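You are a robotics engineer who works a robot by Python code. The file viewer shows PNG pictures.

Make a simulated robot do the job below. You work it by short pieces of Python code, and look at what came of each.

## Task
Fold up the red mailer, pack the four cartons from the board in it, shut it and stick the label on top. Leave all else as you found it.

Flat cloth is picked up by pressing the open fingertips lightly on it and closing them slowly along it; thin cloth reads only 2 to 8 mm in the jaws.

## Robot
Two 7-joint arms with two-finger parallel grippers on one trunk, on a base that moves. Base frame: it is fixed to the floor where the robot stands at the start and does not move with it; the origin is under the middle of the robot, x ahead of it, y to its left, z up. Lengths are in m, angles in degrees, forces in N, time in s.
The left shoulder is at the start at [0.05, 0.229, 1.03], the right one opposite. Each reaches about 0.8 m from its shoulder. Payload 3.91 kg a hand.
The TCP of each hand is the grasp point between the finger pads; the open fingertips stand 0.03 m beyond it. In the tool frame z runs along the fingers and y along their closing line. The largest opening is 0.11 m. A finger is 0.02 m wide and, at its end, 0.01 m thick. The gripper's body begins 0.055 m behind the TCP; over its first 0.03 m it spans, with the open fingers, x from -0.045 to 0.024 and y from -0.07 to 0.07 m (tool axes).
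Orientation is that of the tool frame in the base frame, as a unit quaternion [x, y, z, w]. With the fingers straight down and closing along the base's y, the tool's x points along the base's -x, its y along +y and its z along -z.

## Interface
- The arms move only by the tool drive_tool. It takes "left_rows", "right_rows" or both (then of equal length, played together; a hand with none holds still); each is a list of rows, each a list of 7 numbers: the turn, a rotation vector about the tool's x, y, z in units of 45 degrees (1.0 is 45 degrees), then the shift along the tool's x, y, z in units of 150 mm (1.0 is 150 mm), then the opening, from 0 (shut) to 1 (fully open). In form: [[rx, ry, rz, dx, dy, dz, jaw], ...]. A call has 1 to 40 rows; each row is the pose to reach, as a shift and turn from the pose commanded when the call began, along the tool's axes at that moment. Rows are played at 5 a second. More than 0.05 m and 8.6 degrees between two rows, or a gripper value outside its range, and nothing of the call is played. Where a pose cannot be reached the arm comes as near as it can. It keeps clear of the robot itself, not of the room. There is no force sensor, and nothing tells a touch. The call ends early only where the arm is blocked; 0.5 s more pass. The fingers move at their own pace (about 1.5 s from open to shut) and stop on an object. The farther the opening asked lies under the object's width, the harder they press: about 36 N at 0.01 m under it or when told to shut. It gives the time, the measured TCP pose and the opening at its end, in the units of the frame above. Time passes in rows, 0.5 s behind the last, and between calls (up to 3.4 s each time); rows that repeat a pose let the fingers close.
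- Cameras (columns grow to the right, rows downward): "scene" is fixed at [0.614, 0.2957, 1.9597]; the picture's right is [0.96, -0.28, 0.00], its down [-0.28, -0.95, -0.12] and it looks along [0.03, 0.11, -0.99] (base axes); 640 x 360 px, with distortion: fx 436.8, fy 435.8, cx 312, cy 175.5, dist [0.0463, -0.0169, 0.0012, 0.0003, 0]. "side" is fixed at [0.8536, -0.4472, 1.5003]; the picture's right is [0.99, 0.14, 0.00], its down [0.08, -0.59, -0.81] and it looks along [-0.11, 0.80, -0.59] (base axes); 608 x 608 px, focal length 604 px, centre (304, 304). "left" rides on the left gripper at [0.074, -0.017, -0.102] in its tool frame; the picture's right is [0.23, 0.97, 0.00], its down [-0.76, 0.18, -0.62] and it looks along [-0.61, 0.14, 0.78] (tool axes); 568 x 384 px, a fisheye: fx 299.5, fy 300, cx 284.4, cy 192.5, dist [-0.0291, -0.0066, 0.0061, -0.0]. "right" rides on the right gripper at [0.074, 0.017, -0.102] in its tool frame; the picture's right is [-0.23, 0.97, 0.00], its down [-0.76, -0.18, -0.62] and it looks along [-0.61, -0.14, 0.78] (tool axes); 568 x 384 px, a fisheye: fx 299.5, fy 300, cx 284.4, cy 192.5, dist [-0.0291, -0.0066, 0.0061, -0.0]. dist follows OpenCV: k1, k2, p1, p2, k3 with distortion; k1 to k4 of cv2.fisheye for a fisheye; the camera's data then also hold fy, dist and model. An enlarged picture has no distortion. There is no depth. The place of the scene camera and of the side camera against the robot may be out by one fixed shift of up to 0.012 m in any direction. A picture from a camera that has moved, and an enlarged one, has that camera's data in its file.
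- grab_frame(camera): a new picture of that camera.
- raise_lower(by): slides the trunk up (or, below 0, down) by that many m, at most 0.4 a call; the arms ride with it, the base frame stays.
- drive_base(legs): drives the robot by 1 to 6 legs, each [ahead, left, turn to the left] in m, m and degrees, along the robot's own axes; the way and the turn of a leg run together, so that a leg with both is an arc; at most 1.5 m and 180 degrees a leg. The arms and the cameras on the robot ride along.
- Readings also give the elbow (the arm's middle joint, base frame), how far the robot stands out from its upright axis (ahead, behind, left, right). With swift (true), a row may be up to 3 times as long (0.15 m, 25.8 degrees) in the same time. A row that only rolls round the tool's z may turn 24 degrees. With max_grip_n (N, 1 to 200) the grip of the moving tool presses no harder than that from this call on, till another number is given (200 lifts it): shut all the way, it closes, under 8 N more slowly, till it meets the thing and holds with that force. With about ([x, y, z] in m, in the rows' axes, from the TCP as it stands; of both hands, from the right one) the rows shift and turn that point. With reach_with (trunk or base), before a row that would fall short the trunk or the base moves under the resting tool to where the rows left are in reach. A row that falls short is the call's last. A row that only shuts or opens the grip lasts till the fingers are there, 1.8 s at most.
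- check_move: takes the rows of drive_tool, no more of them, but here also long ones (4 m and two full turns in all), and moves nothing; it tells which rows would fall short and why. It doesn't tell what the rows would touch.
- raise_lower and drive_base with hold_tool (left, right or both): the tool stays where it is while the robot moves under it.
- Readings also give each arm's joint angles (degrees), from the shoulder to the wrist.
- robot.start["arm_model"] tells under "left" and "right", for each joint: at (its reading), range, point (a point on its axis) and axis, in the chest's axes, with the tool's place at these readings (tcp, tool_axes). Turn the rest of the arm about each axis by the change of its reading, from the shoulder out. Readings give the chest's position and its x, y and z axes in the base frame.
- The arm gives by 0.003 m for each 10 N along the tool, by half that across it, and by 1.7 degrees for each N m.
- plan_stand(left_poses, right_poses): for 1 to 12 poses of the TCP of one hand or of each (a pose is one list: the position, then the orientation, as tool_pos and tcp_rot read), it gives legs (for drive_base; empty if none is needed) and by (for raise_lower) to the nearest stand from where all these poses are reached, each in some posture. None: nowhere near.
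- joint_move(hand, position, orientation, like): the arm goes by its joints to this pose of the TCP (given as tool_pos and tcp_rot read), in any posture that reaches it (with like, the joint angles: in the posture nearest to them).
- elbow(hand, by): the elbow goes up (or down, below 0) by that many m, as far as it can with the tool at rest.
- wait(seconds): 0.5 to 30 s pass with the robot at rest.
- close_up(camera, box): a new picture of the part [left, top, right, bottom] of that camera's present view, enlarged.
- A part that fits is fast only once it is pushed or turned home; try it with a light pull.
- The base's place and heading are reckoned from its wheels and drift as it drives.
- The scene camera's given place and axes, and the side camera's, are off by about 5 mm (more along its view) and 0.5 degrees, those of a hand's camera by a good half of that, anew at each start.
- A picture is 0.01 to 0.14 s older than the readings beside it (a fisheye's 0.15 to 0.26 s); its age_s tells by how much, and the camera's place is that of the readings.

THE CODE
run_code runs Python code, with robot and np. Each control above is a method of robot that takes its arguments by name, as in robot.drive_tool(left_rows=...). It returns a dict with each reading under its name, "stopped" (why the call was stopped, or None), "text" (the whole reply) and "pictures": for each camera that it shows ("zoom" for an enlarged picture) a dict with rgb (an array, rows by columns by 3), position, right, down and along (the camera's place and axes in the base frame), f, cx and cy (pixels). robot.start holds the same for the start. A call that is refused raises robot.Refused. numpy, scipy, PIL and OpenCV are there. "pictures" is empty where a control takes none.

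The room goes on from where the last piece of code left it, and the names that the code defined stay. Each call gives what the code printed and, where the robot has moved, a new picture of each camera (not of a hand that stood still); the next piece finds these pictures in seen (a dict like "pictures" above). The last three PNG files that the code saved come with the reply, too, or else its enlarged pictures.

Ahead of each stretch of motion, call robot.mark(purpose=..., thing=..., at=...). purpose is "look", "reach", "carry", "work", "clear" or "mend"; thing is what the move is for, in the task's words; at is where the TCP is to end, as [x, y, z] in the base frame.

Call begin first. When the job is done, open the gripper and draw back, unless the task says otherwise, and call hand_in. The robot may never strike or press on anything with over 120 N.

Request:
begin()

```text
The code runs in /workdir/runs/start0.
clock: 0.0
left_tool_pos: [0.4403, 0.3071, 1.0357]
left_tcp_rot: [0.0, 1.0, 0.0, 0.0]
left_gripper_width: 0.1102
left_joint angles: [108.5, 55.8, -78.9, 94.2, -76.6, 115.2, -137.5]
left_elbow: [0.2295, 0.4732, 1.0895]
right_tool_pos: [0.5068, -0.0328, 0.946]
right_tcp_rot: [0.0, 1.0, -0.001, 0.0]
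right_gripper_width: 0.11
right_joint angles: [89.5, 11.7, -68.8, 75.0, -96.2, 110.2, -118.0]
right_elbow: [0.3577, -0.2761, 1.0324]
trunk travel left (down, up): [-0.25, 0.253]
robot x, y, heading: [0.0013, -0.0021, 0.0]
stands out: [0.553, 0.295, 0.54, 0.344]
chest position: [-0.0003, 0.0, 1.0292]
chest axes: [[1.0, 0.0, 0.0], [0.0, 1.0, 0.0], [0.0, 0.0, 1.0]]
at 0 s; pictures: scene, right, left, side
```

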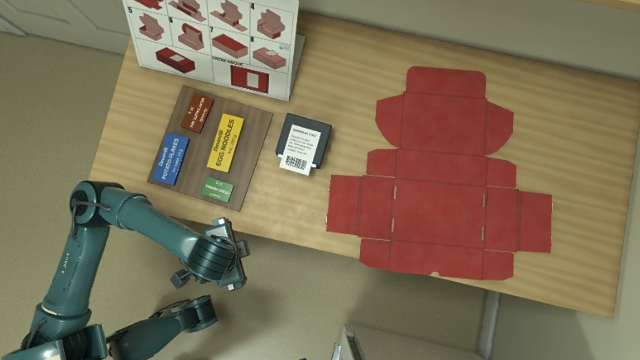

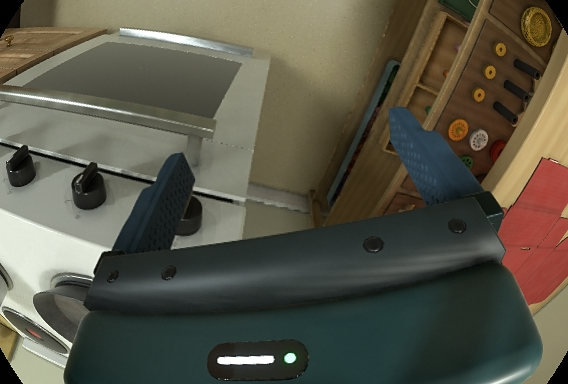

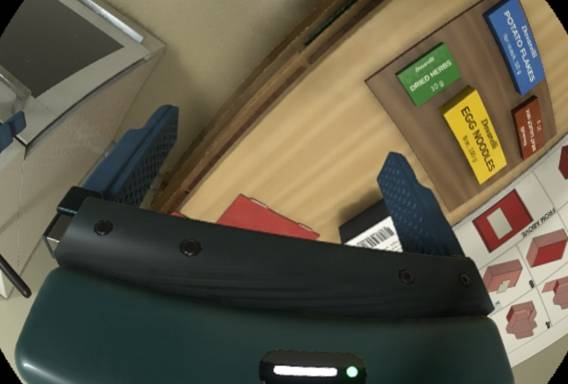

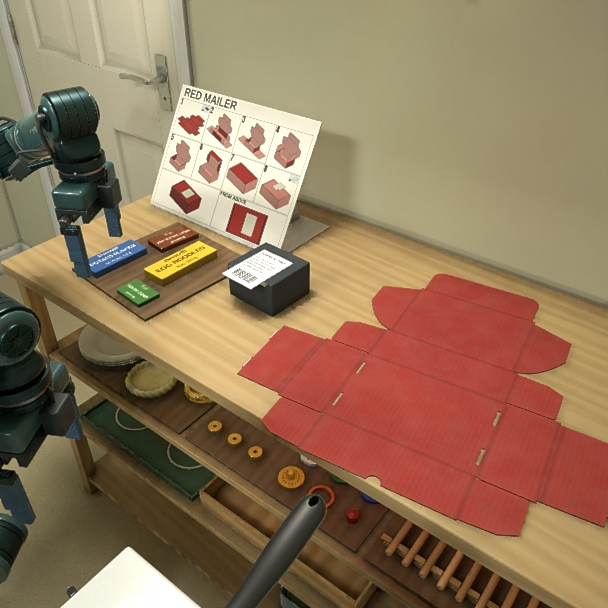

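```python
print(robot.start.keys())
for k,v in robot.start.items():
    if k!='pictures': print(k, v)
r=robot.close_up(camera='side', box=[140,70,340,270])
print(r['text'])
r=robot.close_up(camera='scene', box=[110,0,320,110])
r=robot.close_up(camera='scene', box=[310,50,570,300])
```

```text
dict_keys(['stopped', 'text', 'clock', 'left_tool_pos', 'left_tcp_rot', 'left_gripper_width', 'left_joint angles', 'left_elbow', 'right_tool_pos', 'right_tcp_rot', 'right_gripper_width', 'right_joint angles', 'right_elbow', 'trunk travel left (down, up)', 'robot x, y, heading', 'stands out', 'chest position', 'chest axes', 'pictures', 'arm_model'])
stopped None
text clock: 0.0
left_tool_pos: [0.4403, 0.3071, 1.0357]
left_tcp_rot: [0.0, 1.0, 0.0, 0.0]
left_gripper_width: 0.1102
left_joint angles: [108.5, 55.8, -78.9, 94.2, -76.6, 115.2, -137.5]
left_elbow: [0.2295, 0.4732, 1.0895]
right_tool_pos: [0.5068, -0.0328, 0.946]
right_tcp_rot: [0.0, 1.0, -0.001, 0.0]
right_gripper_width: 0.11
right_joint angles: [89.5, 11.7, -68.8, 75.0, -96.2, 110.2, -118.0]
right_elbow: [0.3577, -0.2761, 1.0324]
trunk travel left (down, up): [-0.25, 0.253]
robot x, y, heading: [0.0013, -0.0021, 0.0]
stands out: [0.553, 0.295, 0.54, 0.344]
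chest position: [-0.0003, 0.0, 1.0292]
chest axes: [[1.0, 0.0, 0.0], [0.0, 1.0, 0.0], [0.0, 0.0, 1.0]]
clock 0.0
left_tool_pos [0.4403, 0.3071, 1.0357]
left_tcp_rot [0.0, 1.0, 0.0, 0.0]
left_gripper_width 0.1102
left_joint angles [108.5, 55.8, -78.9, 94.2, -76.6, 115.2, -137.5]
left_elbow [0.2295, 0.4732, 1.0895]
right_tool_pos [0.5068, -0.0328, 0.946]
right_tcp_rot [0.0, 1.0, -0.001, 0.0]
right_gripper_width 0.11
right_joint angles [89.5, 11.7, -68.8, 75.0, -96.2, 110.2, -118.0]
right_elbow [0.3577, -0.2761, 1.0324]
trunk travel left (down, up) [-0.25, 0.253]
robot x, y, heading [0.0013, -0.0021, 0.0]
stands out [0.553, 0.295, 0.54, 0.344]
chest position [-0.0003, 0.0, 1.0292]
chest axes [[1.0, 0.0, 0.0], [0.0, 1.0, 0.0], [0.0, 0.0, 1.0]]
arm_model {'left': {'at': [108.51, 55.78, -78.93, 94.22, -76.56, 115.16, -137.49], 'range': [[-66.0, 170.0], [-23.0, 147.0], [-147.0, 147.0], [2.0, 144.0], [-164.0, 164.0], [-115.0, 115.0], [-172.0, 172.0]], 'point': [[0.05, 0.1646, 0.0], [0.05, 0.229, 0.0], [0.0996, 0.3059, 0.0166], [0.2295, 0.4743, 0.0641], [0.3052, 0.4313, 0.1092], [0.4414, 0.3066, 0.1959], [0.4414, 0.3066, 0.1409]], 'axis': [[0.0, -1.0, 0.0], [-0.3174, 0.0, 0.9483], [-0.5333, -0.8269, -0.1785], [0.4621, -0.108, -0.8802], [-0.6674, 0.6112, -0.4253], [0.6754, 0.7374, -0.0001], [-0.0001, 0.0002, 1.0]], 'slides': [False, False, False, False, False, False, False], 'tcp': [0.4414, 0.3066, 0.0059], 'tool_axes': [[-1.0, -0.0004, -0.0001], [-0.0004, 1.0, -0.0002], [0.0001, -0.0002, -1.0]]}, 'right': {'at': [89.47, 11.73, -68.75, 74.97, -96.25, 110.24, -117.98], 'range': [[-66.0, 170.0], [-23.0, 147.0], [-147.0, 147.0], [2.0, 144.0], [-164.0, 164.0], [-115.0, 115.0], [-172.0, 172.0]], 'point': [[0.05, -0.1646, 0.0], [0.05, -0.229, 0.0], [0.1411, -0.2479, -0.0008], [0.3574, -0.2738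, 0.0044], [0.4175, -0.2029, 0.0356], [0.5073, -0.0338, 0.1062], [0.5073, -0.0338, 0.0512]], 'axis': [[0.0, -1.0, 0.0], [-0.0092, 0.0, -1.0], [0.9791, -0.2033, -0.009], [-0.0651, -0.3548, 0.9327], [0.4401, 0.8286, 0.3459], [-0.8832, 0.4691, 0.0001], [-0.0001, 0.0, -1.0]], 'slides': [False, False, False, False, False, False, False], 'tcp': [0.5073, -0.0338, -0.0838], 'tool_axes': [[-1.0, 0.0, 0.0001], [0.0, 1.0, 0.0], [-0.0001, 0.0, -1.0]]}}
3.04 times; it has an f, cx and cy of its own
at 0 s; pictures: 002_zoom.png, 003_zoom.png, 004_zoom.png
```

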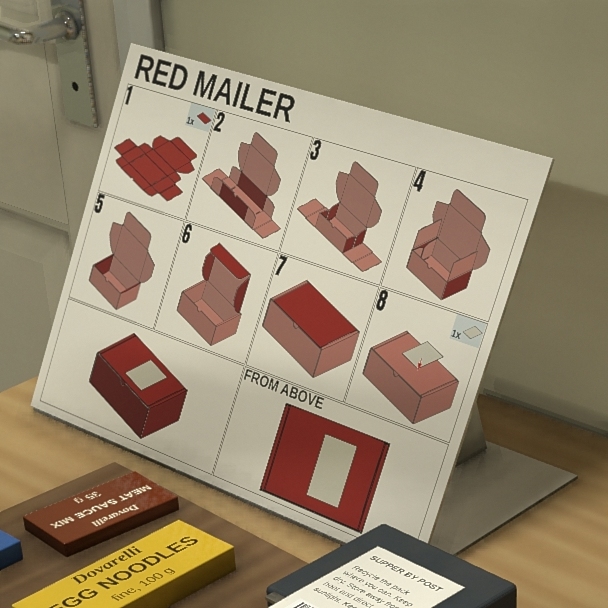

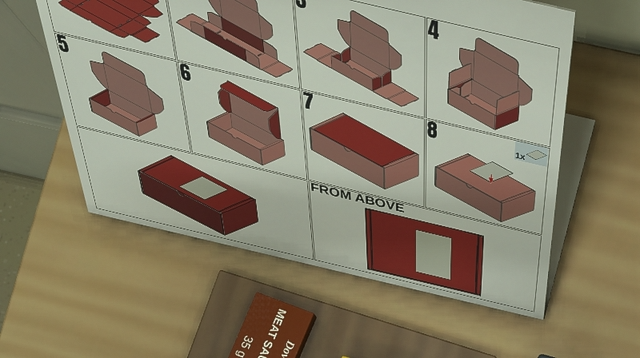

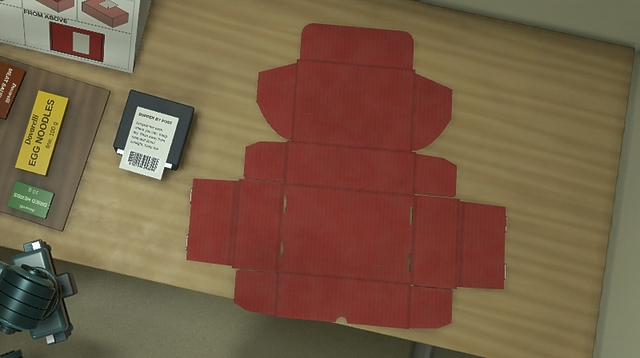

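```python
from PIL import Image
import cv2
def save(name, rgb): Image.fromarray(np.asarray(rgb).astype(np.uint8)).save(name)
r=robot.close_up(camera='side', box=[170,95,260,185]); 
r=robot.close_up(camera='side', box=[230,105,320,195]); 
r=robot.close_up(camera='side', box=[155,125,245,215]); 
```

```text
at 0 s; pictures: 005_zoom.png, 006_zoom.png, 007_zoom.png
```

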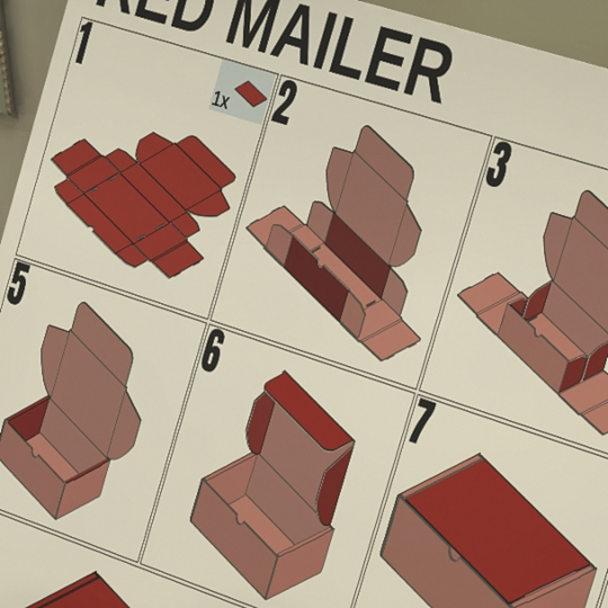

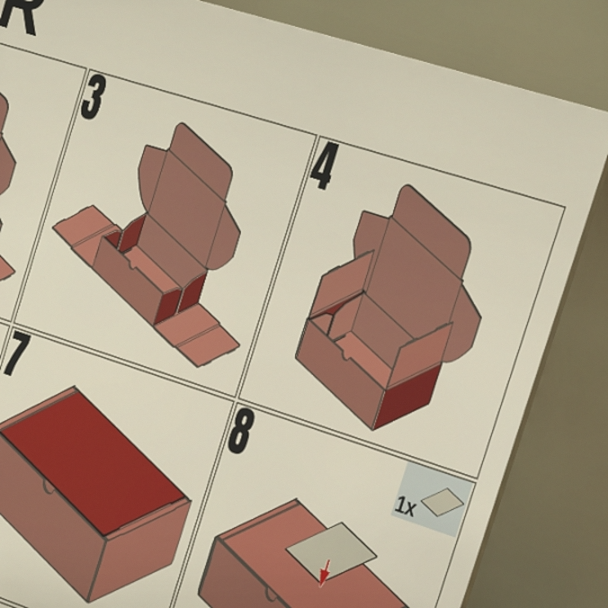

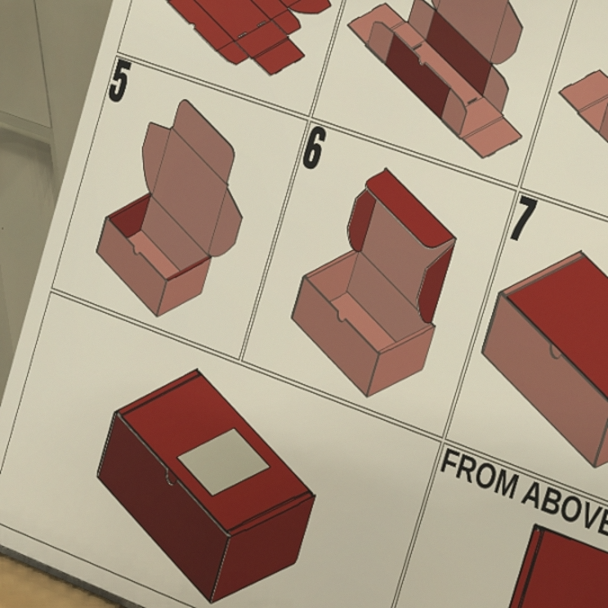

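```python
r=robot.close_up(camera='side', box=[210,155,310,255]); 
r=robot.close_up(camera='side', box=[210,225,330,345]); 
r=robot.close_up(camera='side', box=[70,190,240,360]); 
```

```text
at 0 s; pictures: 008_zoom.png, 009_zoom.png, 010_zoom.png
```

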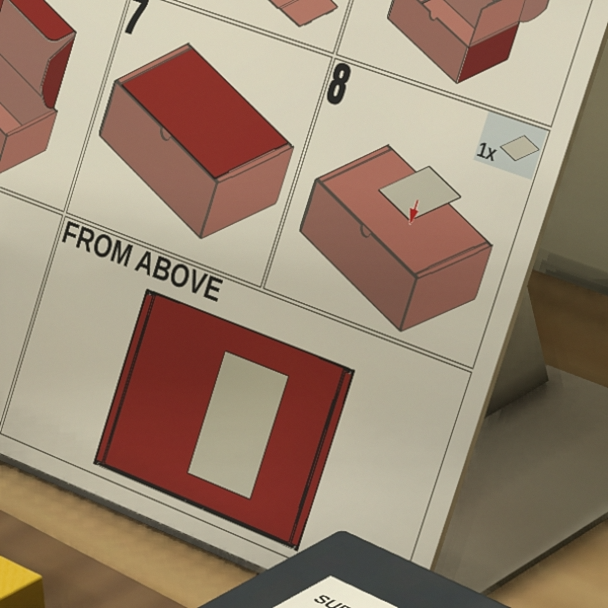

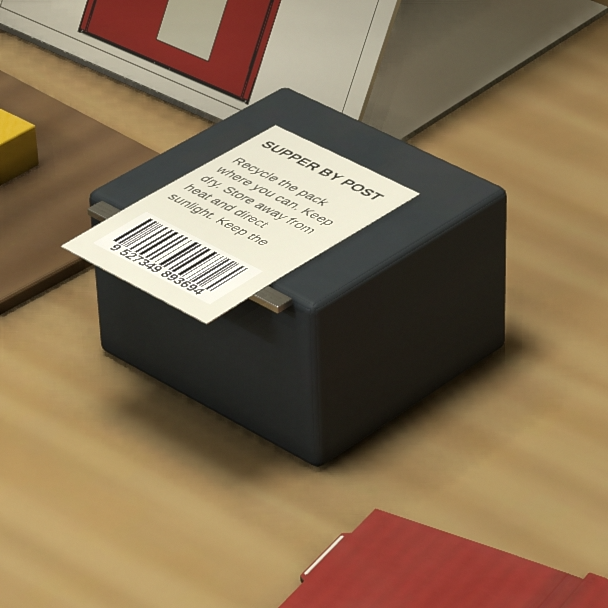

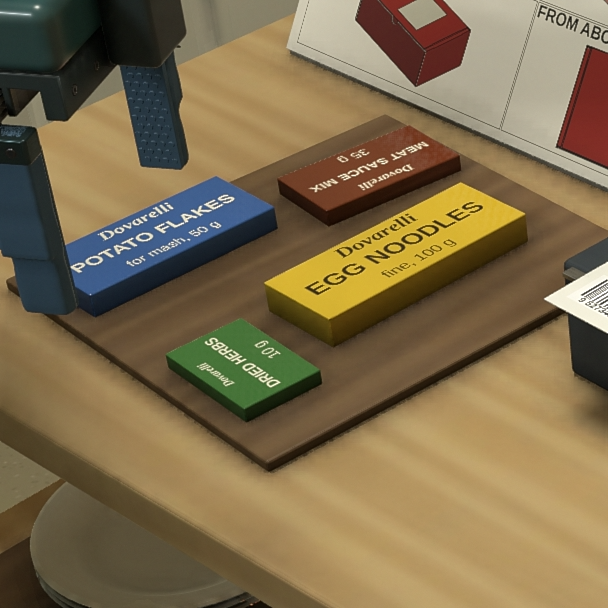

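```python
for c,p in robot.start['pictures'].items():
    print(c,{k:(v if k!='rgb' else v.shape) for k,v in p.items()})
Z={}
Z['s1']=robot.close_up(camera='scene', box=[315,140,445,290])['pictures']['zoom']
Z['s2']=robot.close_up(camera='scene', box=[440,150,570,300])['pictures']['zoom']
Z['s3']=robot.close_up(camera='scene', box=[360,55,530,195])['pictures']['zoom']
for k,p in Z.items(): print(k,{kk:(v if kk!='rgb' else v.shape) for kk,v in p.items()})
```

```text
scene {'position': array([0.614 , 0.2957, 1.9597]), 'right': array([ 0.9598, -0.2808,  0.    ]), 'down': array([-0.2788, -0.9529, -0.1196]), 'along': array([ 0.0336,  0.1148, -0.9928]), 'f': 436.8, 'cx': 312.0, 'cy': 175.5, 'fy': 435.8, 'dist': array([ 0.0463, -0.0169,  0.0012,  0.0003,  0.    ]), 'model': 'radial', 'age_s': 0.098, 'rgb': (360, 640, 3)}
right {'position': array([ 0.4333, -0.017 ,  1.0501]), 'right': array([ 0.2275,  0.9738, -0.0014]), 'down': array([ 0.7623, -0.1772,  0.6225]), 'along': array([ 0.606 , -0.1426, -0.7826]), 'f': 299.5, 'cx': 284.4, 'cy': 192.5, 'fy': 300.0, 'dist': array([-0.0291, -0.0066,  0.0061, -0.    ]), 'model': 'fisheye', 'age_s': 0.228, 'rgb': (384, 568, 3)}
left {'position': array([0.3682, 0.2892, 1.1391]), 'right': array([-2.291e-01,  9.735e-01, -3.000e-04]), 'down': array([0.7611, 0.1793, 0.6235]), 'along': array([ 0.6069,  0.1425, -0.7819]), 'f': 299.5, 'cx': 284.4, 'cy': 192.5, 'fy': 300.0, 'dist': array([-0.0291, -0.0066,  0.0061, -0.    ]), 'model': 'fisheye', 'age_s': 0.177, 'rgb': (384, 568, 3)}
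side {'position': array([ 0.8536, -0.4472,  1.5003]), 'right': array([0.9907, 0.1361, 0.    ]), 'down': array([ 0.0807, -0.587 , -0.8055]), 'along': array([-0.1097,  0.798 , -0.5925]), 'f': 603.7, 'cx': 304.0, 'cy': 304.0, 'age_s': 0.12, 'rgb': (608, 608, 3)}
s1 {'position': array([0.614 , 0.2957, 1.9597]), 'right': array([ 0.9598, -0.2808,  0.    ]), 'down': array([-0.2788, -0.9529, -0.1196]), 'along': array([ 0.0336,  0.1148, -0.9928]), 'f': 1044.2, 'cx': 158.1, 'cy': 84.9, 'age_s': 0.098, 'rgb': (358, 640, 3)}
s2 {'position': array([0.614 , 0.2957, 1.9597]), 'right': array([ 0.9598, -0.2808,  0.    ]), 'down': array([-0.2788, -0.9529, -0.1196]), 'along': array([ 0.0336,  0.1148, -0.9928]), 'f': 1049.4, 'cx': -138.2, 'cy': 61.2, 'age_s': 0.098, 'rgb': (358, 640, 3)}
s3 {'position': array([0.614 , 0.2957, 1.9597]), 'right': array([ 0.9598, -0.2808,  0.    ]), 'down': array([-0.2788, -0.9529, -0.1196]), 'along': array([ 0.0336,  0.1148, -0.9928]), 'f': 1118.8, 'cx': -17.5, 'cy': 308.4, 'age_s': 0.098, 'rgb': (358, 640, 3)}
at 0 s; pictures: 011_zoom.png, 012_zoom.png, 013_zoom.png
```

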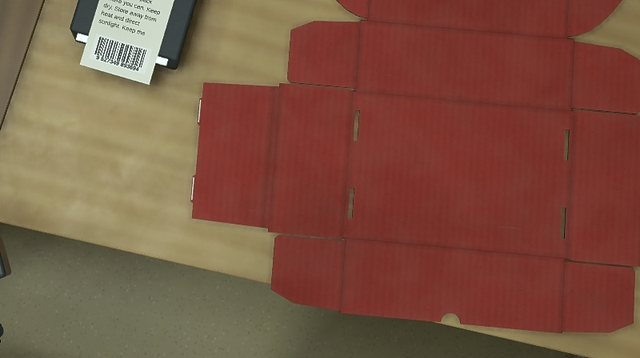

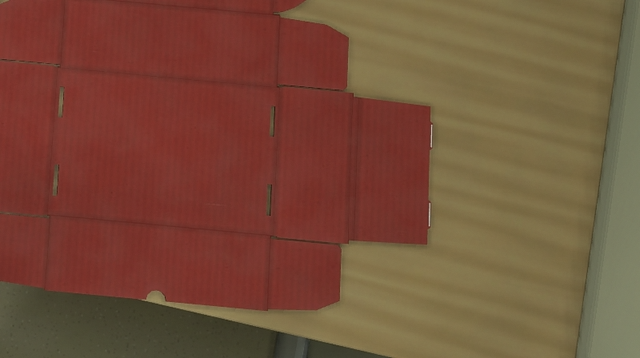

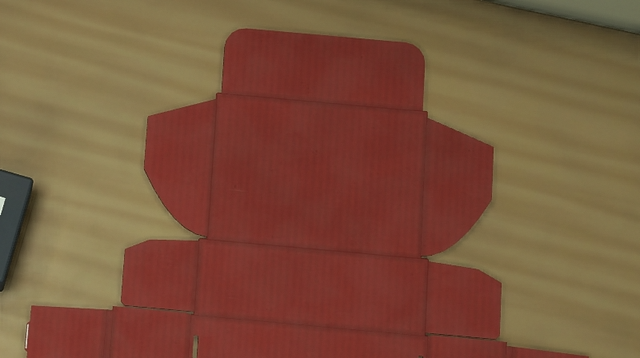

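```python
Z['d1']=robot.close_up(camera='side', box=[230,300,400,470])['pictures']['zoom']
Z['d2']=robot.close_up(camera='side', box=[420,370,608,558])['pictures']['zoom']
Z['d3']=robot.close_up(camera='side', box=[360,240,580,460])['pictures']['zoom']
```

```text
at 0 s; pictures: 014_zoom.png, 015_zoom.png, 016_zoom.png
```

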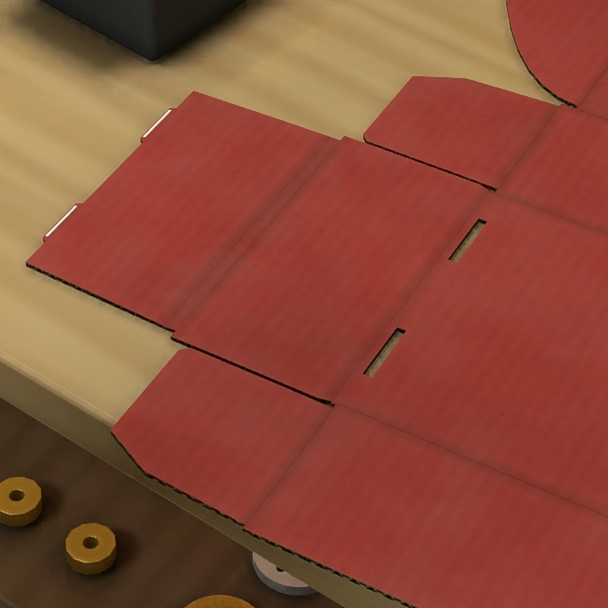

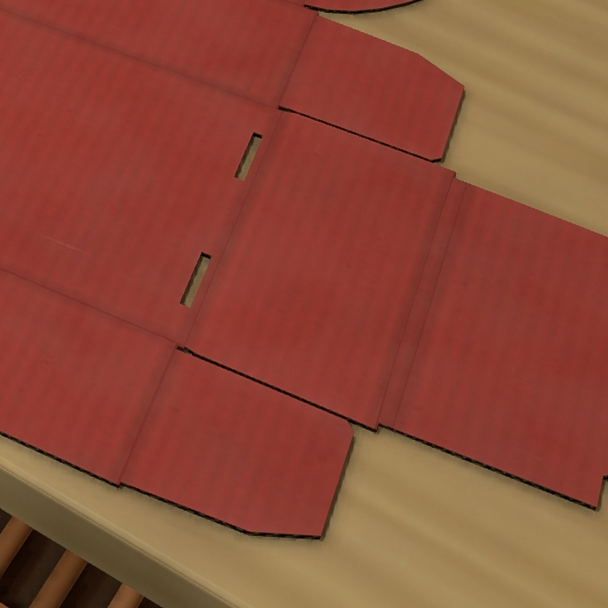

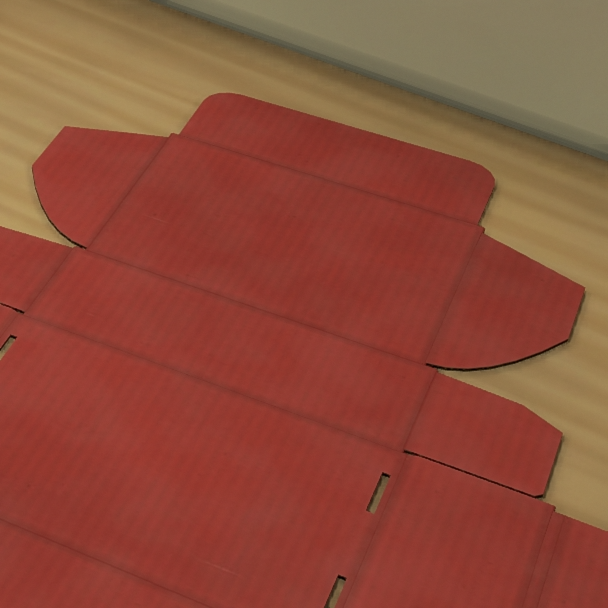

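```python
def ray(p,u,v):
    f=p['f']; fy=p.get('fy',f)
    K=np.array([[f,0,p['cx']],[0,fy,p['cy']],[0,0,1.]])
    pt=np.array([[[u,v]]],float)
    m=p.get('model')
    if m=='fisheye': x,y=cv2.fisheye.undistortPoints(pt,K,np.array(p['dist'],float))[0,0]
    elif m=='radial': x,y=cv2.undistortPoints(pt,K,np.array(p['dist'],float))[0,0]
    else: x,y=(u-p['cx'])/f,(v-p['cy'])/fy
    d=x*np.array(p['right'])+y*np.array(p['down'])+np.array(p['along'])
    return np.array(p['position'],float),d/np.linalg.norm(d)
def onz(p,u,v,z):
    o,d=ray(p,u,v); return o+d*(z-o[2])/d[2]
def proj(p,P):
    P=np.atleast_2d(np.array(P,float))-p['position']
    c=np.stack([P@p['right'],P@p['down'],P@p['along']],-1)
    f=p['f']; fy=p.get('fy',f); m=p.get('model')
    if m=='fisheye':
        r=np.hypot(c[:,0],c[:,1]); th=np.arctan2(r,c[:,2]); k=p['dist']
        td=th*(1+k[0]*th**2+k[1]*th**4+k[2]*th**6+k[3]*th**8)
        x=c[:,0]/np.maximum(r,1e-9)*td; y=c[:,1]/np.maximum(r,1e-9)*td
    else:
        x=c[:,0]/c[:,2]; y=c[:,1]/c[:,2]
        if m=='radial':
            k1,k2,p1,p2,k3=p['dist']; r2=x*x+y*y; g=1+k1*r2+k2*r2**2+k3*r2**3
            x,y=x*g+2*p1*x*y+p2*(r2+2*x*x), y*g+p1*(r2+2*y*y)+2*p2*x*y
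    return np.stack([x*f+p['cx'],y*fy+p['cy']],-1)
def tri(*obs):
    A=np.zeros((3,3));b=np.zeros(3);R=[]
    for p,u,v in obs:
        o,d=ray(p,u,v);M=np.eye(3)-np.outer(d,d);A+=M;b+=M@o;R.append((o,M))
    X=np.linalg.solve(A,b)
    return X,[float(np.linalg.norm(M@(X-o))) for o,M in R]
np.set_printoptions(precision=4,suppress=True,linewidth=150)
pairs=[(('s1',204,83),('d1',194,91)),(('s1',192.5,218),('d1',26,263)),(('s1',279,84),('d1',344,137)),(('s1',268,231),('d1',171,338)),
(('s2',352.5,93),('d2',455,173)),(('s2',347,244),('d2',377,429)),(('s2',427,244),('d2',598,506)),(('s3',148,116),('d3',65,126)),(('s3',493,148),('d3',585,288)),(('s3',217,93),('d3',171,134)),(('s3',428,112),('d3',484,228))]
for a,b in pairs:
    print(tri((Z[a[0]],*a[1:]),(Z[b[0]],*b[1:])))
```

```text
(array([0.7003, 0.4161, 0.8071]), [0.002328221795224638, 0.002328221795224744])
(array([0.6447, 0.2765, 0.808 ]), [0.0033625711140340656, 0.00336257111403421])
(array([0.7806, 0.3919, 0.8051]), [0.002001123662291188, 0.0020011236622912852])
(array([0.7199, 0.2398, 0.8055]), [0.003480443035419559, 0.0034804430354192987])
(array([1.162 , 0.2429, 0.8003]), [0.0031714566160860745, 0.003171456616086469])
(array([1.1001, 0.089 , 0.8023]), [0.0032949986494663587, 0.0032949986494661683])
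(array([1.1832, 0.0646, 0.8014]), [0.003956024116513809, 0.003956024116514021])
(array([0.878 , 0.5774, 0.8032]), [0.0019023106993140107, 0.0019023106993140435])
(array([1.2193, 0.4421, 0.8   ]), [0.002367233496559922, 0.002367233496560599])
(array([0.956 , 0.5813, 0.801 ]), [0.0025388695425451243, 0.002538869542545072])
(array([1.1654, 0.4986, 0.8001]), [0.002823310374071757, 0.0028233103740718055])
at 0 s; pictures: none, as the robot has not moved
```

```python
def ortho(p,z,x0,x1,y0,y1,res,T=None):
    xs=np.arange(x0,x1,res); ys=np.arange(y1,y0,-res)
    X,Y=np.meshgrid(xs,ys); P=np.stack([X.ravel(),Y.ravel(),np.full(X.size,z)],-1)
    if T is not None: P=P@T[:3,:3].T+T[:3,3]
    uv=proj(p,P).astype(np.float32).reshape(*X.shape,2)
    im=cv2.remap(np.ascontiguousarray(p['rgb']),uv[...,0],uv[...,1],cv2.INTER_CUBIC,borderValue=0)
    h,w=p['rgb'].shape[:2]
    ok=(uv[...,0]>=1)&(uv[...,0]<w-2)&(uv[...,1]>=1)&(uv[...,1]<h-2)
    return im,ok
def grid(im,x0,x1,y0,y1,res,step=0.1):
    im=im.copy()
    for x in np.arange(np.ceil(x0/step)*step,x1,step):
        u=int(round((x-x0)/res)); cv2.line(im,(u,0),(u,im.shape[0]),(0,255,255),1); cv2.putText(im,'%.2f'%x,(u+2,12),0,0.4,(255,255,255),1)
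    for y in np.arange(np.ceil(y0/step)*step,y1,step):
        v=int(round((y1-y)/res)); cv2.line(im,(0,v),(im.shape[1],v),(0,255,255),1); cv2.putText(im,'%.2f'%y,(2,v-2),0,0.4,(255,255,255),1)
    return im
S0=robot.start['pictures']
bx=(-0.4,1.6,-0.6,1.1)
im,ok=ortho(S0['scene'],0.80,*bx,0.002)
save('o1.png',grid(im,*bx,0.002,0.2))
im,ok=ortho(S0['side'],0.80,*bx,0.002)
save('o2.png',grid(im,*bx,0.002,0.2))
save('o3.png',cv2.resize(S0['scene']['rgb'],None,fx=2,fy=2,interpolation=cv2.INTER_CUBIC))
```

```text
at 0 s; pictures: o1.png, o2.png, o3.png
```

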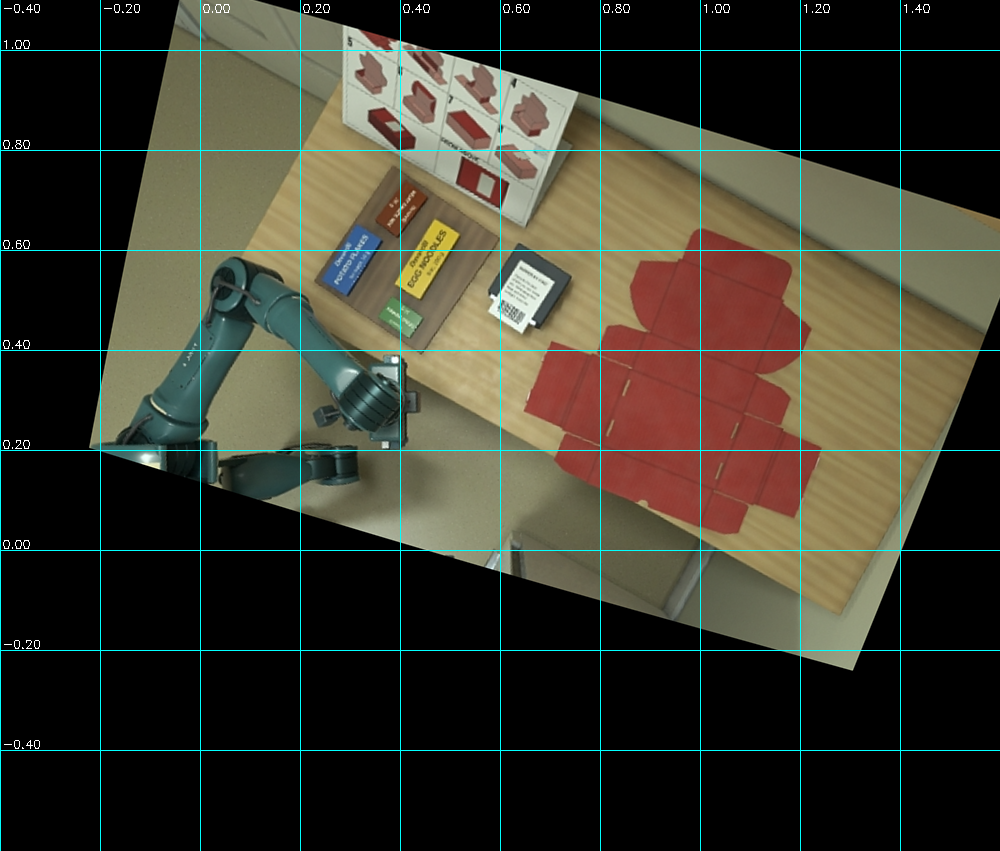

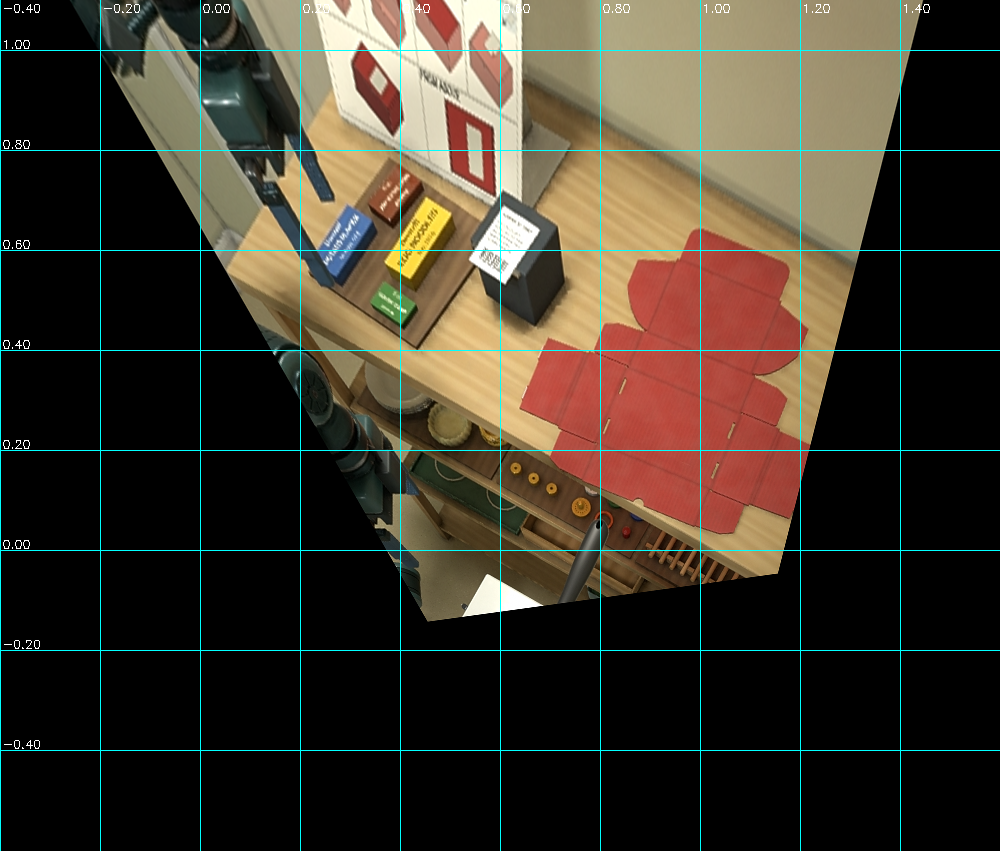

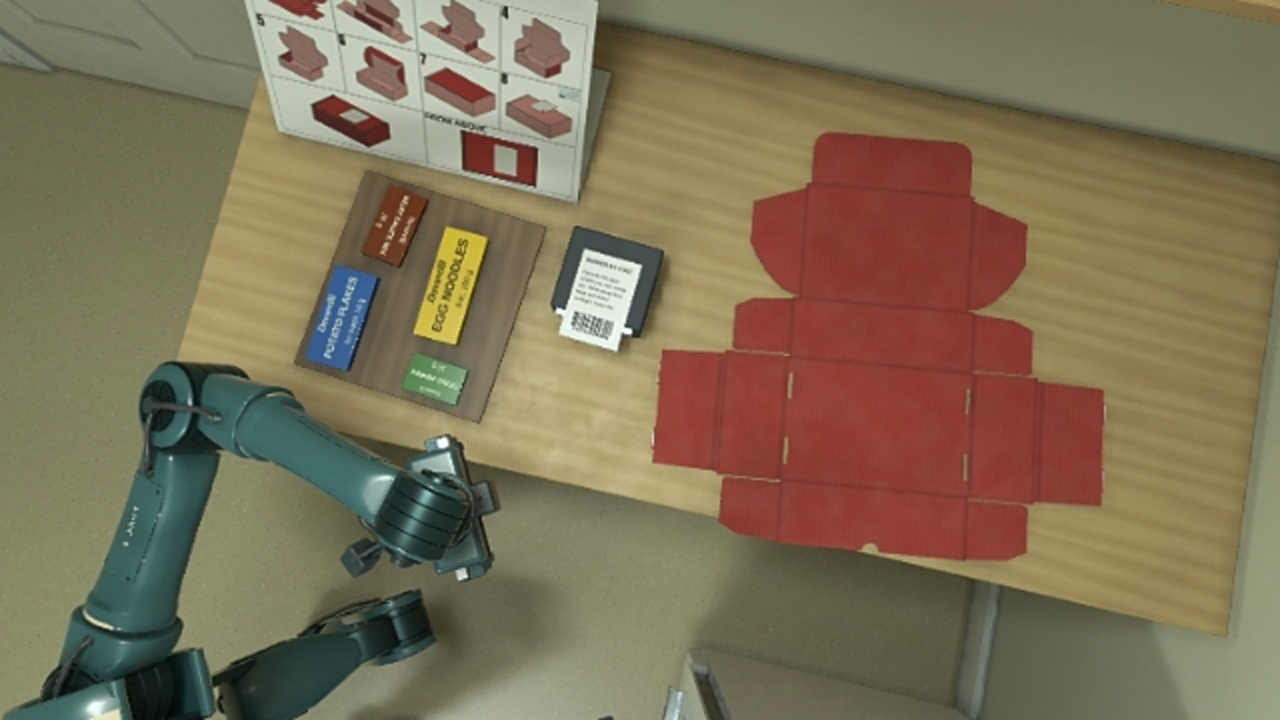

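```python
Z['st1']=robot.close_up(camera='scene', box=[280,260,560,360])['pictures']['zoom']
Z['st2']=robot.close_up(camera='side', box=[0,380,380,608])['pictures']['zoom']
save('r.png',cv2.resize(S0['right']['rgb'],None,fx=2,fy=2,interpolation=cv2.INTER_CUBIC))
save('a.png',Z['st1']['rgb']);save('b.png',Z['st2']['rgb'])
```

```text
at 0 s; pictures: r.png, a.png, b.png
```

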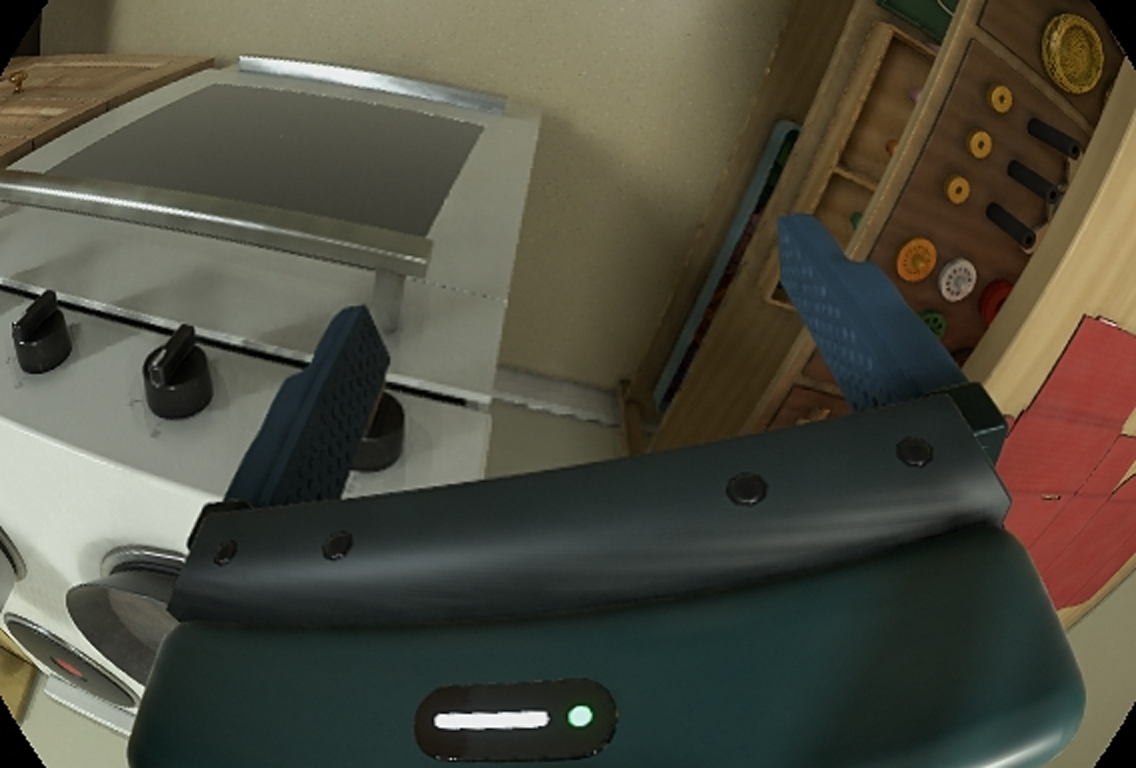

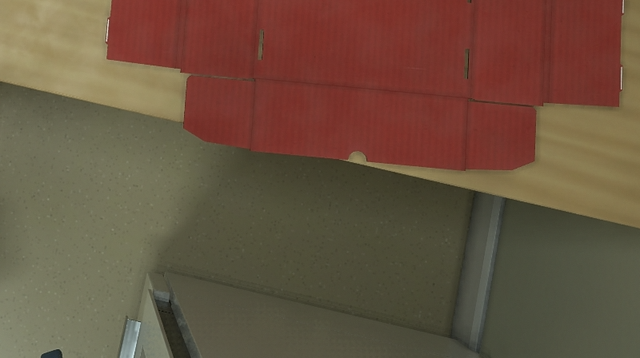

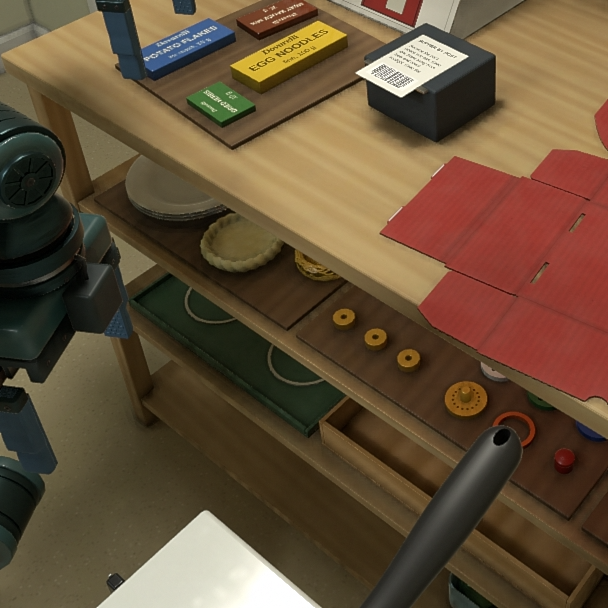

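```python
A=onz(S0['scene'],178/2,362/2,0.8);B=onz(S0['scene'],1228/2,634/2,0.8)
print(A,B)
U=(B-A)[:2];U/=np.linalg.norm(U);V=np.array([-U[1],U[0]]);print(U,V,np.degrees(np.arctan2(U[1],U[0])))
uv=lambda P:np.array([P[:2]@U,P[:2]@V,P[2]])
print('table',uv(A),uv(B))
print('stove floor corner',uv(onz(Z['st1'],150,271,0)),uv(onz(Z['st1'],452,333,0)), uv(onz(S0['right'],270,56,0)),uv(onz(S0['right'],108,29,0)))
for z in (0.85,0.88,0.9,0.92,0.95): print(z,'top corner',uv(onz(Z['st2'],206,511,z)),uv(onz(Z['st2'],97,607,z)),uv(onz(Z['st2'],318,607,z)),'knob',uv(onz(Z['st2'],115,580,z)))
for z in (0.93,0.95,0.97,1.0,1.03,1.06): print(z,'handle tip',uv(onz(Z['st2'],503,430,z)),uv(onz(Z['st2'],390,607,z)), proj(S0['scene'],onz(Z['st2'],503,430,z)))
for z in (0.7,0.74,0.78): print(z,'oven handle',uv(onz(S0['right'],214,128,z)),uv(onz(S0['right'],2,93,z)))
for z in (0.88,0.9,0.92,0.95): print(z,'front edge',uv(onz(S0['right'],0,219,z)),uv(onz(S0['right'],110,250,z)),'pan',uv(onz(S0['right'],33,300,z+0.04)))
print('knobs', [uv(onz(S0['right'],a,b,0.83)) for a,b in ((20,172),(89,190),(185,215))])
print('mailer', [uv(onz(S0['scene'],a/2,b/2,0.802)) for a,b in ((790,357),(972,373),(966,496),(781,479))])
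print('disp',[uv(onz(S0['scene'],a/2,b/2,0.87)) for a,b in ((577,226),(663,250),(640,336),(553,312))])
print('board',[uv(onz(S0['scene'],a/2,b/2,0.805)) for a,b in ((367,171),(546,226),(480,421),(294,362))])
print('wall',[uv(onz(S0['scene'],a/2,b/2,0.8)) for a,b in ((610,28),(1278,160))])
```

```text
[0.0835 0.5816 0.8   ] [ 1.2829 -0.1289  0.8   ]
[ 0.8604 -0.5096] [0.5096 0.8604] -30.639702388529297
table [-0.2245  0.5429  0.8   ] [1.1695 0.5429 0.8   ]
stove floor corner [0.6168 0.2073 0.    ] [1.188 0.238 0.   ] [0.6143 0.2255 0.    ] [ 0.6263 -0.4191  0.    ]
0.85 top corner [0.5513 0.2368 0.85  ] [0.5506 0.1459 0.85  ] [0.6674 0.2387 0.85  ] knob [0.5439 0.1645 0.85  ]
0.88 top corner [0.5703 0.2281 0.88  ] [0.5696 0.1415 0.88  ] [0.681 0.23  0.88 ] knob [0.5632 0.1593 0.88  ]
0.9 top corner [0.5829 0.2224 0.9   ] [0.5822 0.1386 0.9   ] [0.6901 0.2243 0.9   ] knob [0.5761 0.1557 0.9   ]
0.92 top corner [0.5955 0.2167 0.92  ] [0.5949 0.1356 0.92  ] [0.6991 0.2185 0.92  ] knob [0.5889 0.1522 0.92  ]
0.95 top corner [0.6145 0.2081 0.95  ] [0.6139 0.1312 0.95  ] [0.7127 0.2098 0.95  ] knob [0.6082 0.147  0.95  ]
0.93 handle tip [0.7141 0.3813 0.93  ] [0.737  0.2421 0.93  ] [[436.8029 346.7202]]
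0.95 handle tip [0.7228 0.3697 0.95  ] [0.745  0.2353 0.95  ] [[442.2206 355.6451]]
0.97 handle tip [0.7315 0.3581 0.97  ] [0.7529 0.2286 0.97  ] [[447.8972 364.9961]]
1.0 handle tip [0.7445 0.3407 1.    ] [0.7647 0.2185 1.    ] [[456.9397 379.891 ]]
1.03 handle tip [0.7576 0.3233 1.03  ] [0.7766 0.2084 1.03  ] [[466.6797 395.9344]]
1.06 handle tip [0.7707 0.3058 1.06  ] [0.7884 0.1983 1.06  ] [[477.1991 413.2619]]
0.7 oven handle [0.5718 0.1684 0.7   ] [ 0.5849 -0.2443  0.7   ]
0.74 oven handle [0.55   0.1727 0.74  ] [ 0.5617 -0.1929  0.74  ]
0.78 oven handle [0.5283 0.1771 0.78  ] [ 0.5384 -0.1414  0.78  ]
0.88 front edge [ 0.6622 -0.0885  0.88  ] [0.6368 0.0981 0.88  ] pan [ 0.7793 -0.0502  0.92  ]
0.9 front edge [ 0.6292 -0.0539  0.9   ] [0.6068 0.1108 0.9   ] pan [ 0.7182 -0.0107  0.94  ]
0.92 front edge [ 0.5962 -0.0192  0.92  ] [0.5768 0.1235 0.92  ] pan [0.657  0.0287 0.96  ]
0.95 front edge [0.5467 0.0328 0.95  ] [0.5317 0.1426 0.95  ] pan [0.5653 0.0878 0.99  ]
knobs [array([ 0.6178, -0.0697,  0.83  ]), array([0.6108, 0.0501, 0.83  ]), array([0.6086, 0.1684, 0.83  ])]
mailer [array([0.5592, 0.7494, 0.802 ]), array([0.7958, 0.7881, 0.802 ]), array([0.8201, 0.6285, 0.802 ]), array([0.5838, 0.5896, 0.802 ])]
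disp [array([0.247 , 0.8359, 0.87  ]), array([0.3611, 0.8327, 0.87  ]), array([0.3599, 0.718 , 0.87  ]), array([0.2459, 0.7205, 0.87  ])]
board [array([-0.0563,  0.855 ,  0.805 ]), array([0.1986, 0.8415, 0.805 ]), array([0.1825, 0.5651, 0.805 ]), array([-0.0758,  0.5801,  0.805 ])]
wall [array([0.2117, 1.1379, 0.8   ]), array([1.1302, 1.1722, 0.8   ])]
at 0 s; pictures: none, as the robot has not moved
```

```python
Z['rb']=robot.close_up(camera='scene', box=[60,240,280,360])['pictures']['zoom']
Z['lh']=robot.close_up(camera='side', box=[0,70,220,290])['pictures']['zoom']
Z['rh']=robot.close_up(camera='side', box=[0,290,318,608])['pictures']['zoom']
```

```text
at 0 s; pictures: 019_zoom.png, 020_zoom.png, 021_zoom.png
```

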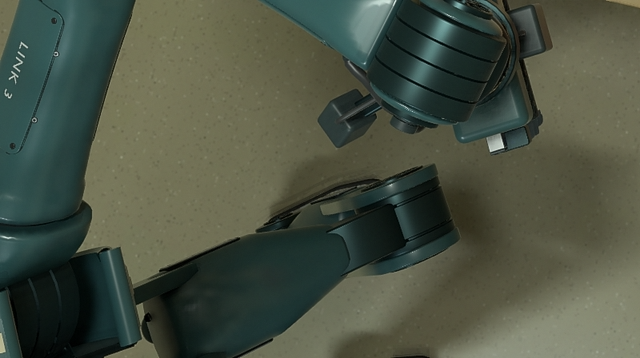

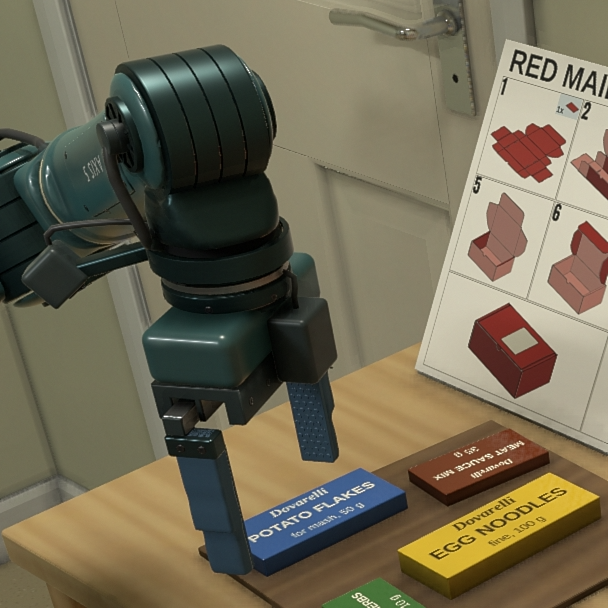

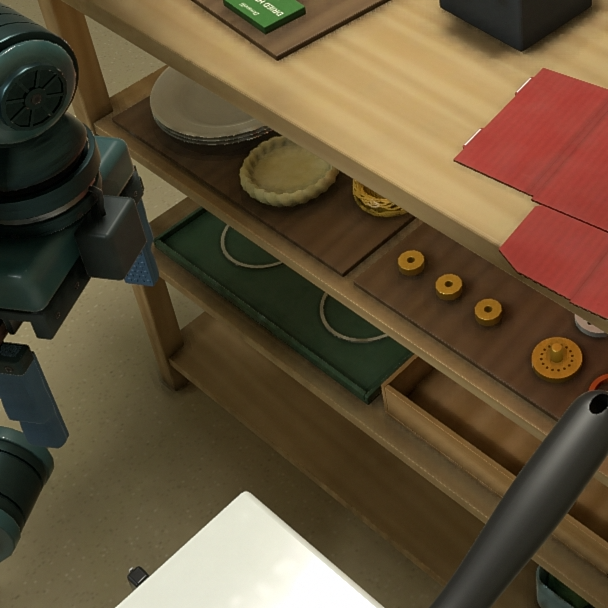

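```python
print('knee',tri((Z['rb'],420,215),(Z['rh'],10,490)))
for z in (0.3,0.4,0.5,0.6): print(z,onz(Z['rb'],437,165,z),onz(Z['rb'],458,235,z),onz(Z['rh'],52,455,z), onz(Z['rb'],258,228,z*0.3))
# finger tips in side picture
LP=np.array(robot.start['left_tool_pos'])
for s in (-1,1):
    print(s,[proj(Z['lh'],LP+[dx,s*dy,-0.03])[0] for dx in (-0.01,0.01) for dy in (0.055,0.065)])
RP=np.array(robot.start['right_tool_pos'])
for s in (-1,1):
    print(s,[proj(Z['rh'],RP+[dx,s*dy,-0.03])[0] for dx in (-0.01,0.01) for dy in (0.055,0.065)])
Z['lf']=robot.close_up(camera='side', box=[45,185,145,285])['pictures']['zoom']
im=Z['lf']['rgb'].copy()
for s in (-1,1):
    for dx in (-0.01,0.01):
        for dy in (0.055,0.065):
            for dz in (-0.03,0,0.055):
                p=proj(Z['lf'],LP+[dx,s*dy,dz])[0]; cv2.circle(im,(int(p[0]),int(p[1])),2,(255,0,0),-1)
save('a.png',im)
Z['lt']=robot.close_up(camera='scene', box=[150,205,290,305])['pictures']['zoom']
save('b.png',Z['lt']['rgb'])
save('c.png',cv2.resize(S0['left']['rgb'],None,fx=2,fy=2,interpolation=cv2.INTER_CUBIC))
```

```text
knee (array([0.1907, 0.1295, 0.4329]), [0.0012999969278709718, 0.0012999969278709523])
0.3 [0.1884 0.1673 0.3   ] [0.1919 0.0776 0.3   ] [0.1345 0.2501 0.3   ] [-0.129   0.1382  0.09  ]
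0.4 [0.214  0.1751 0.4   ] [0.2173 0.0907 0.4   ] [0.1944 0.192  0.4   ] [-0.1171  0.1407  0.12  ]
0.5 [0.2397 0.1828 0.5   ] [0.2427 0.1039 0.5   ] [0.2543 0.1339 0.5   ] [-0.1052  0.1432  0.15  ]
0.6 [0.2653 0.1905 0.6   ] [0.2682 0.117  0.6   ] [0.3142 0.0758 0.6   ] [-0.0932  0.1458  0.18  ]
-1 [array([237.5073, 560.7334]), array([229.549 , 570.9711]), array([272.9506, 563.5302]), array([265.2914, 573.8183])]
1 [array([316.5401, 459.0637]), array([323.0323, 450.7121]), array([348.9952, 461.3838]), array([355.2404, 452.995 ])]
-1 [array([ 58.1962, 423.2884]), array([ 49.547 , 438.2533]), array([ 90.6195, 427.3675]), array([ 82.3325, 442.4312])]
1 [array([141.3481, 279.4174]), array([147.9647, 267.9692]), array([170.2561, 282.6073]), array([176.5903, 271.0931])]
at 0 s; pictures: a.png, b.png, c.png
```

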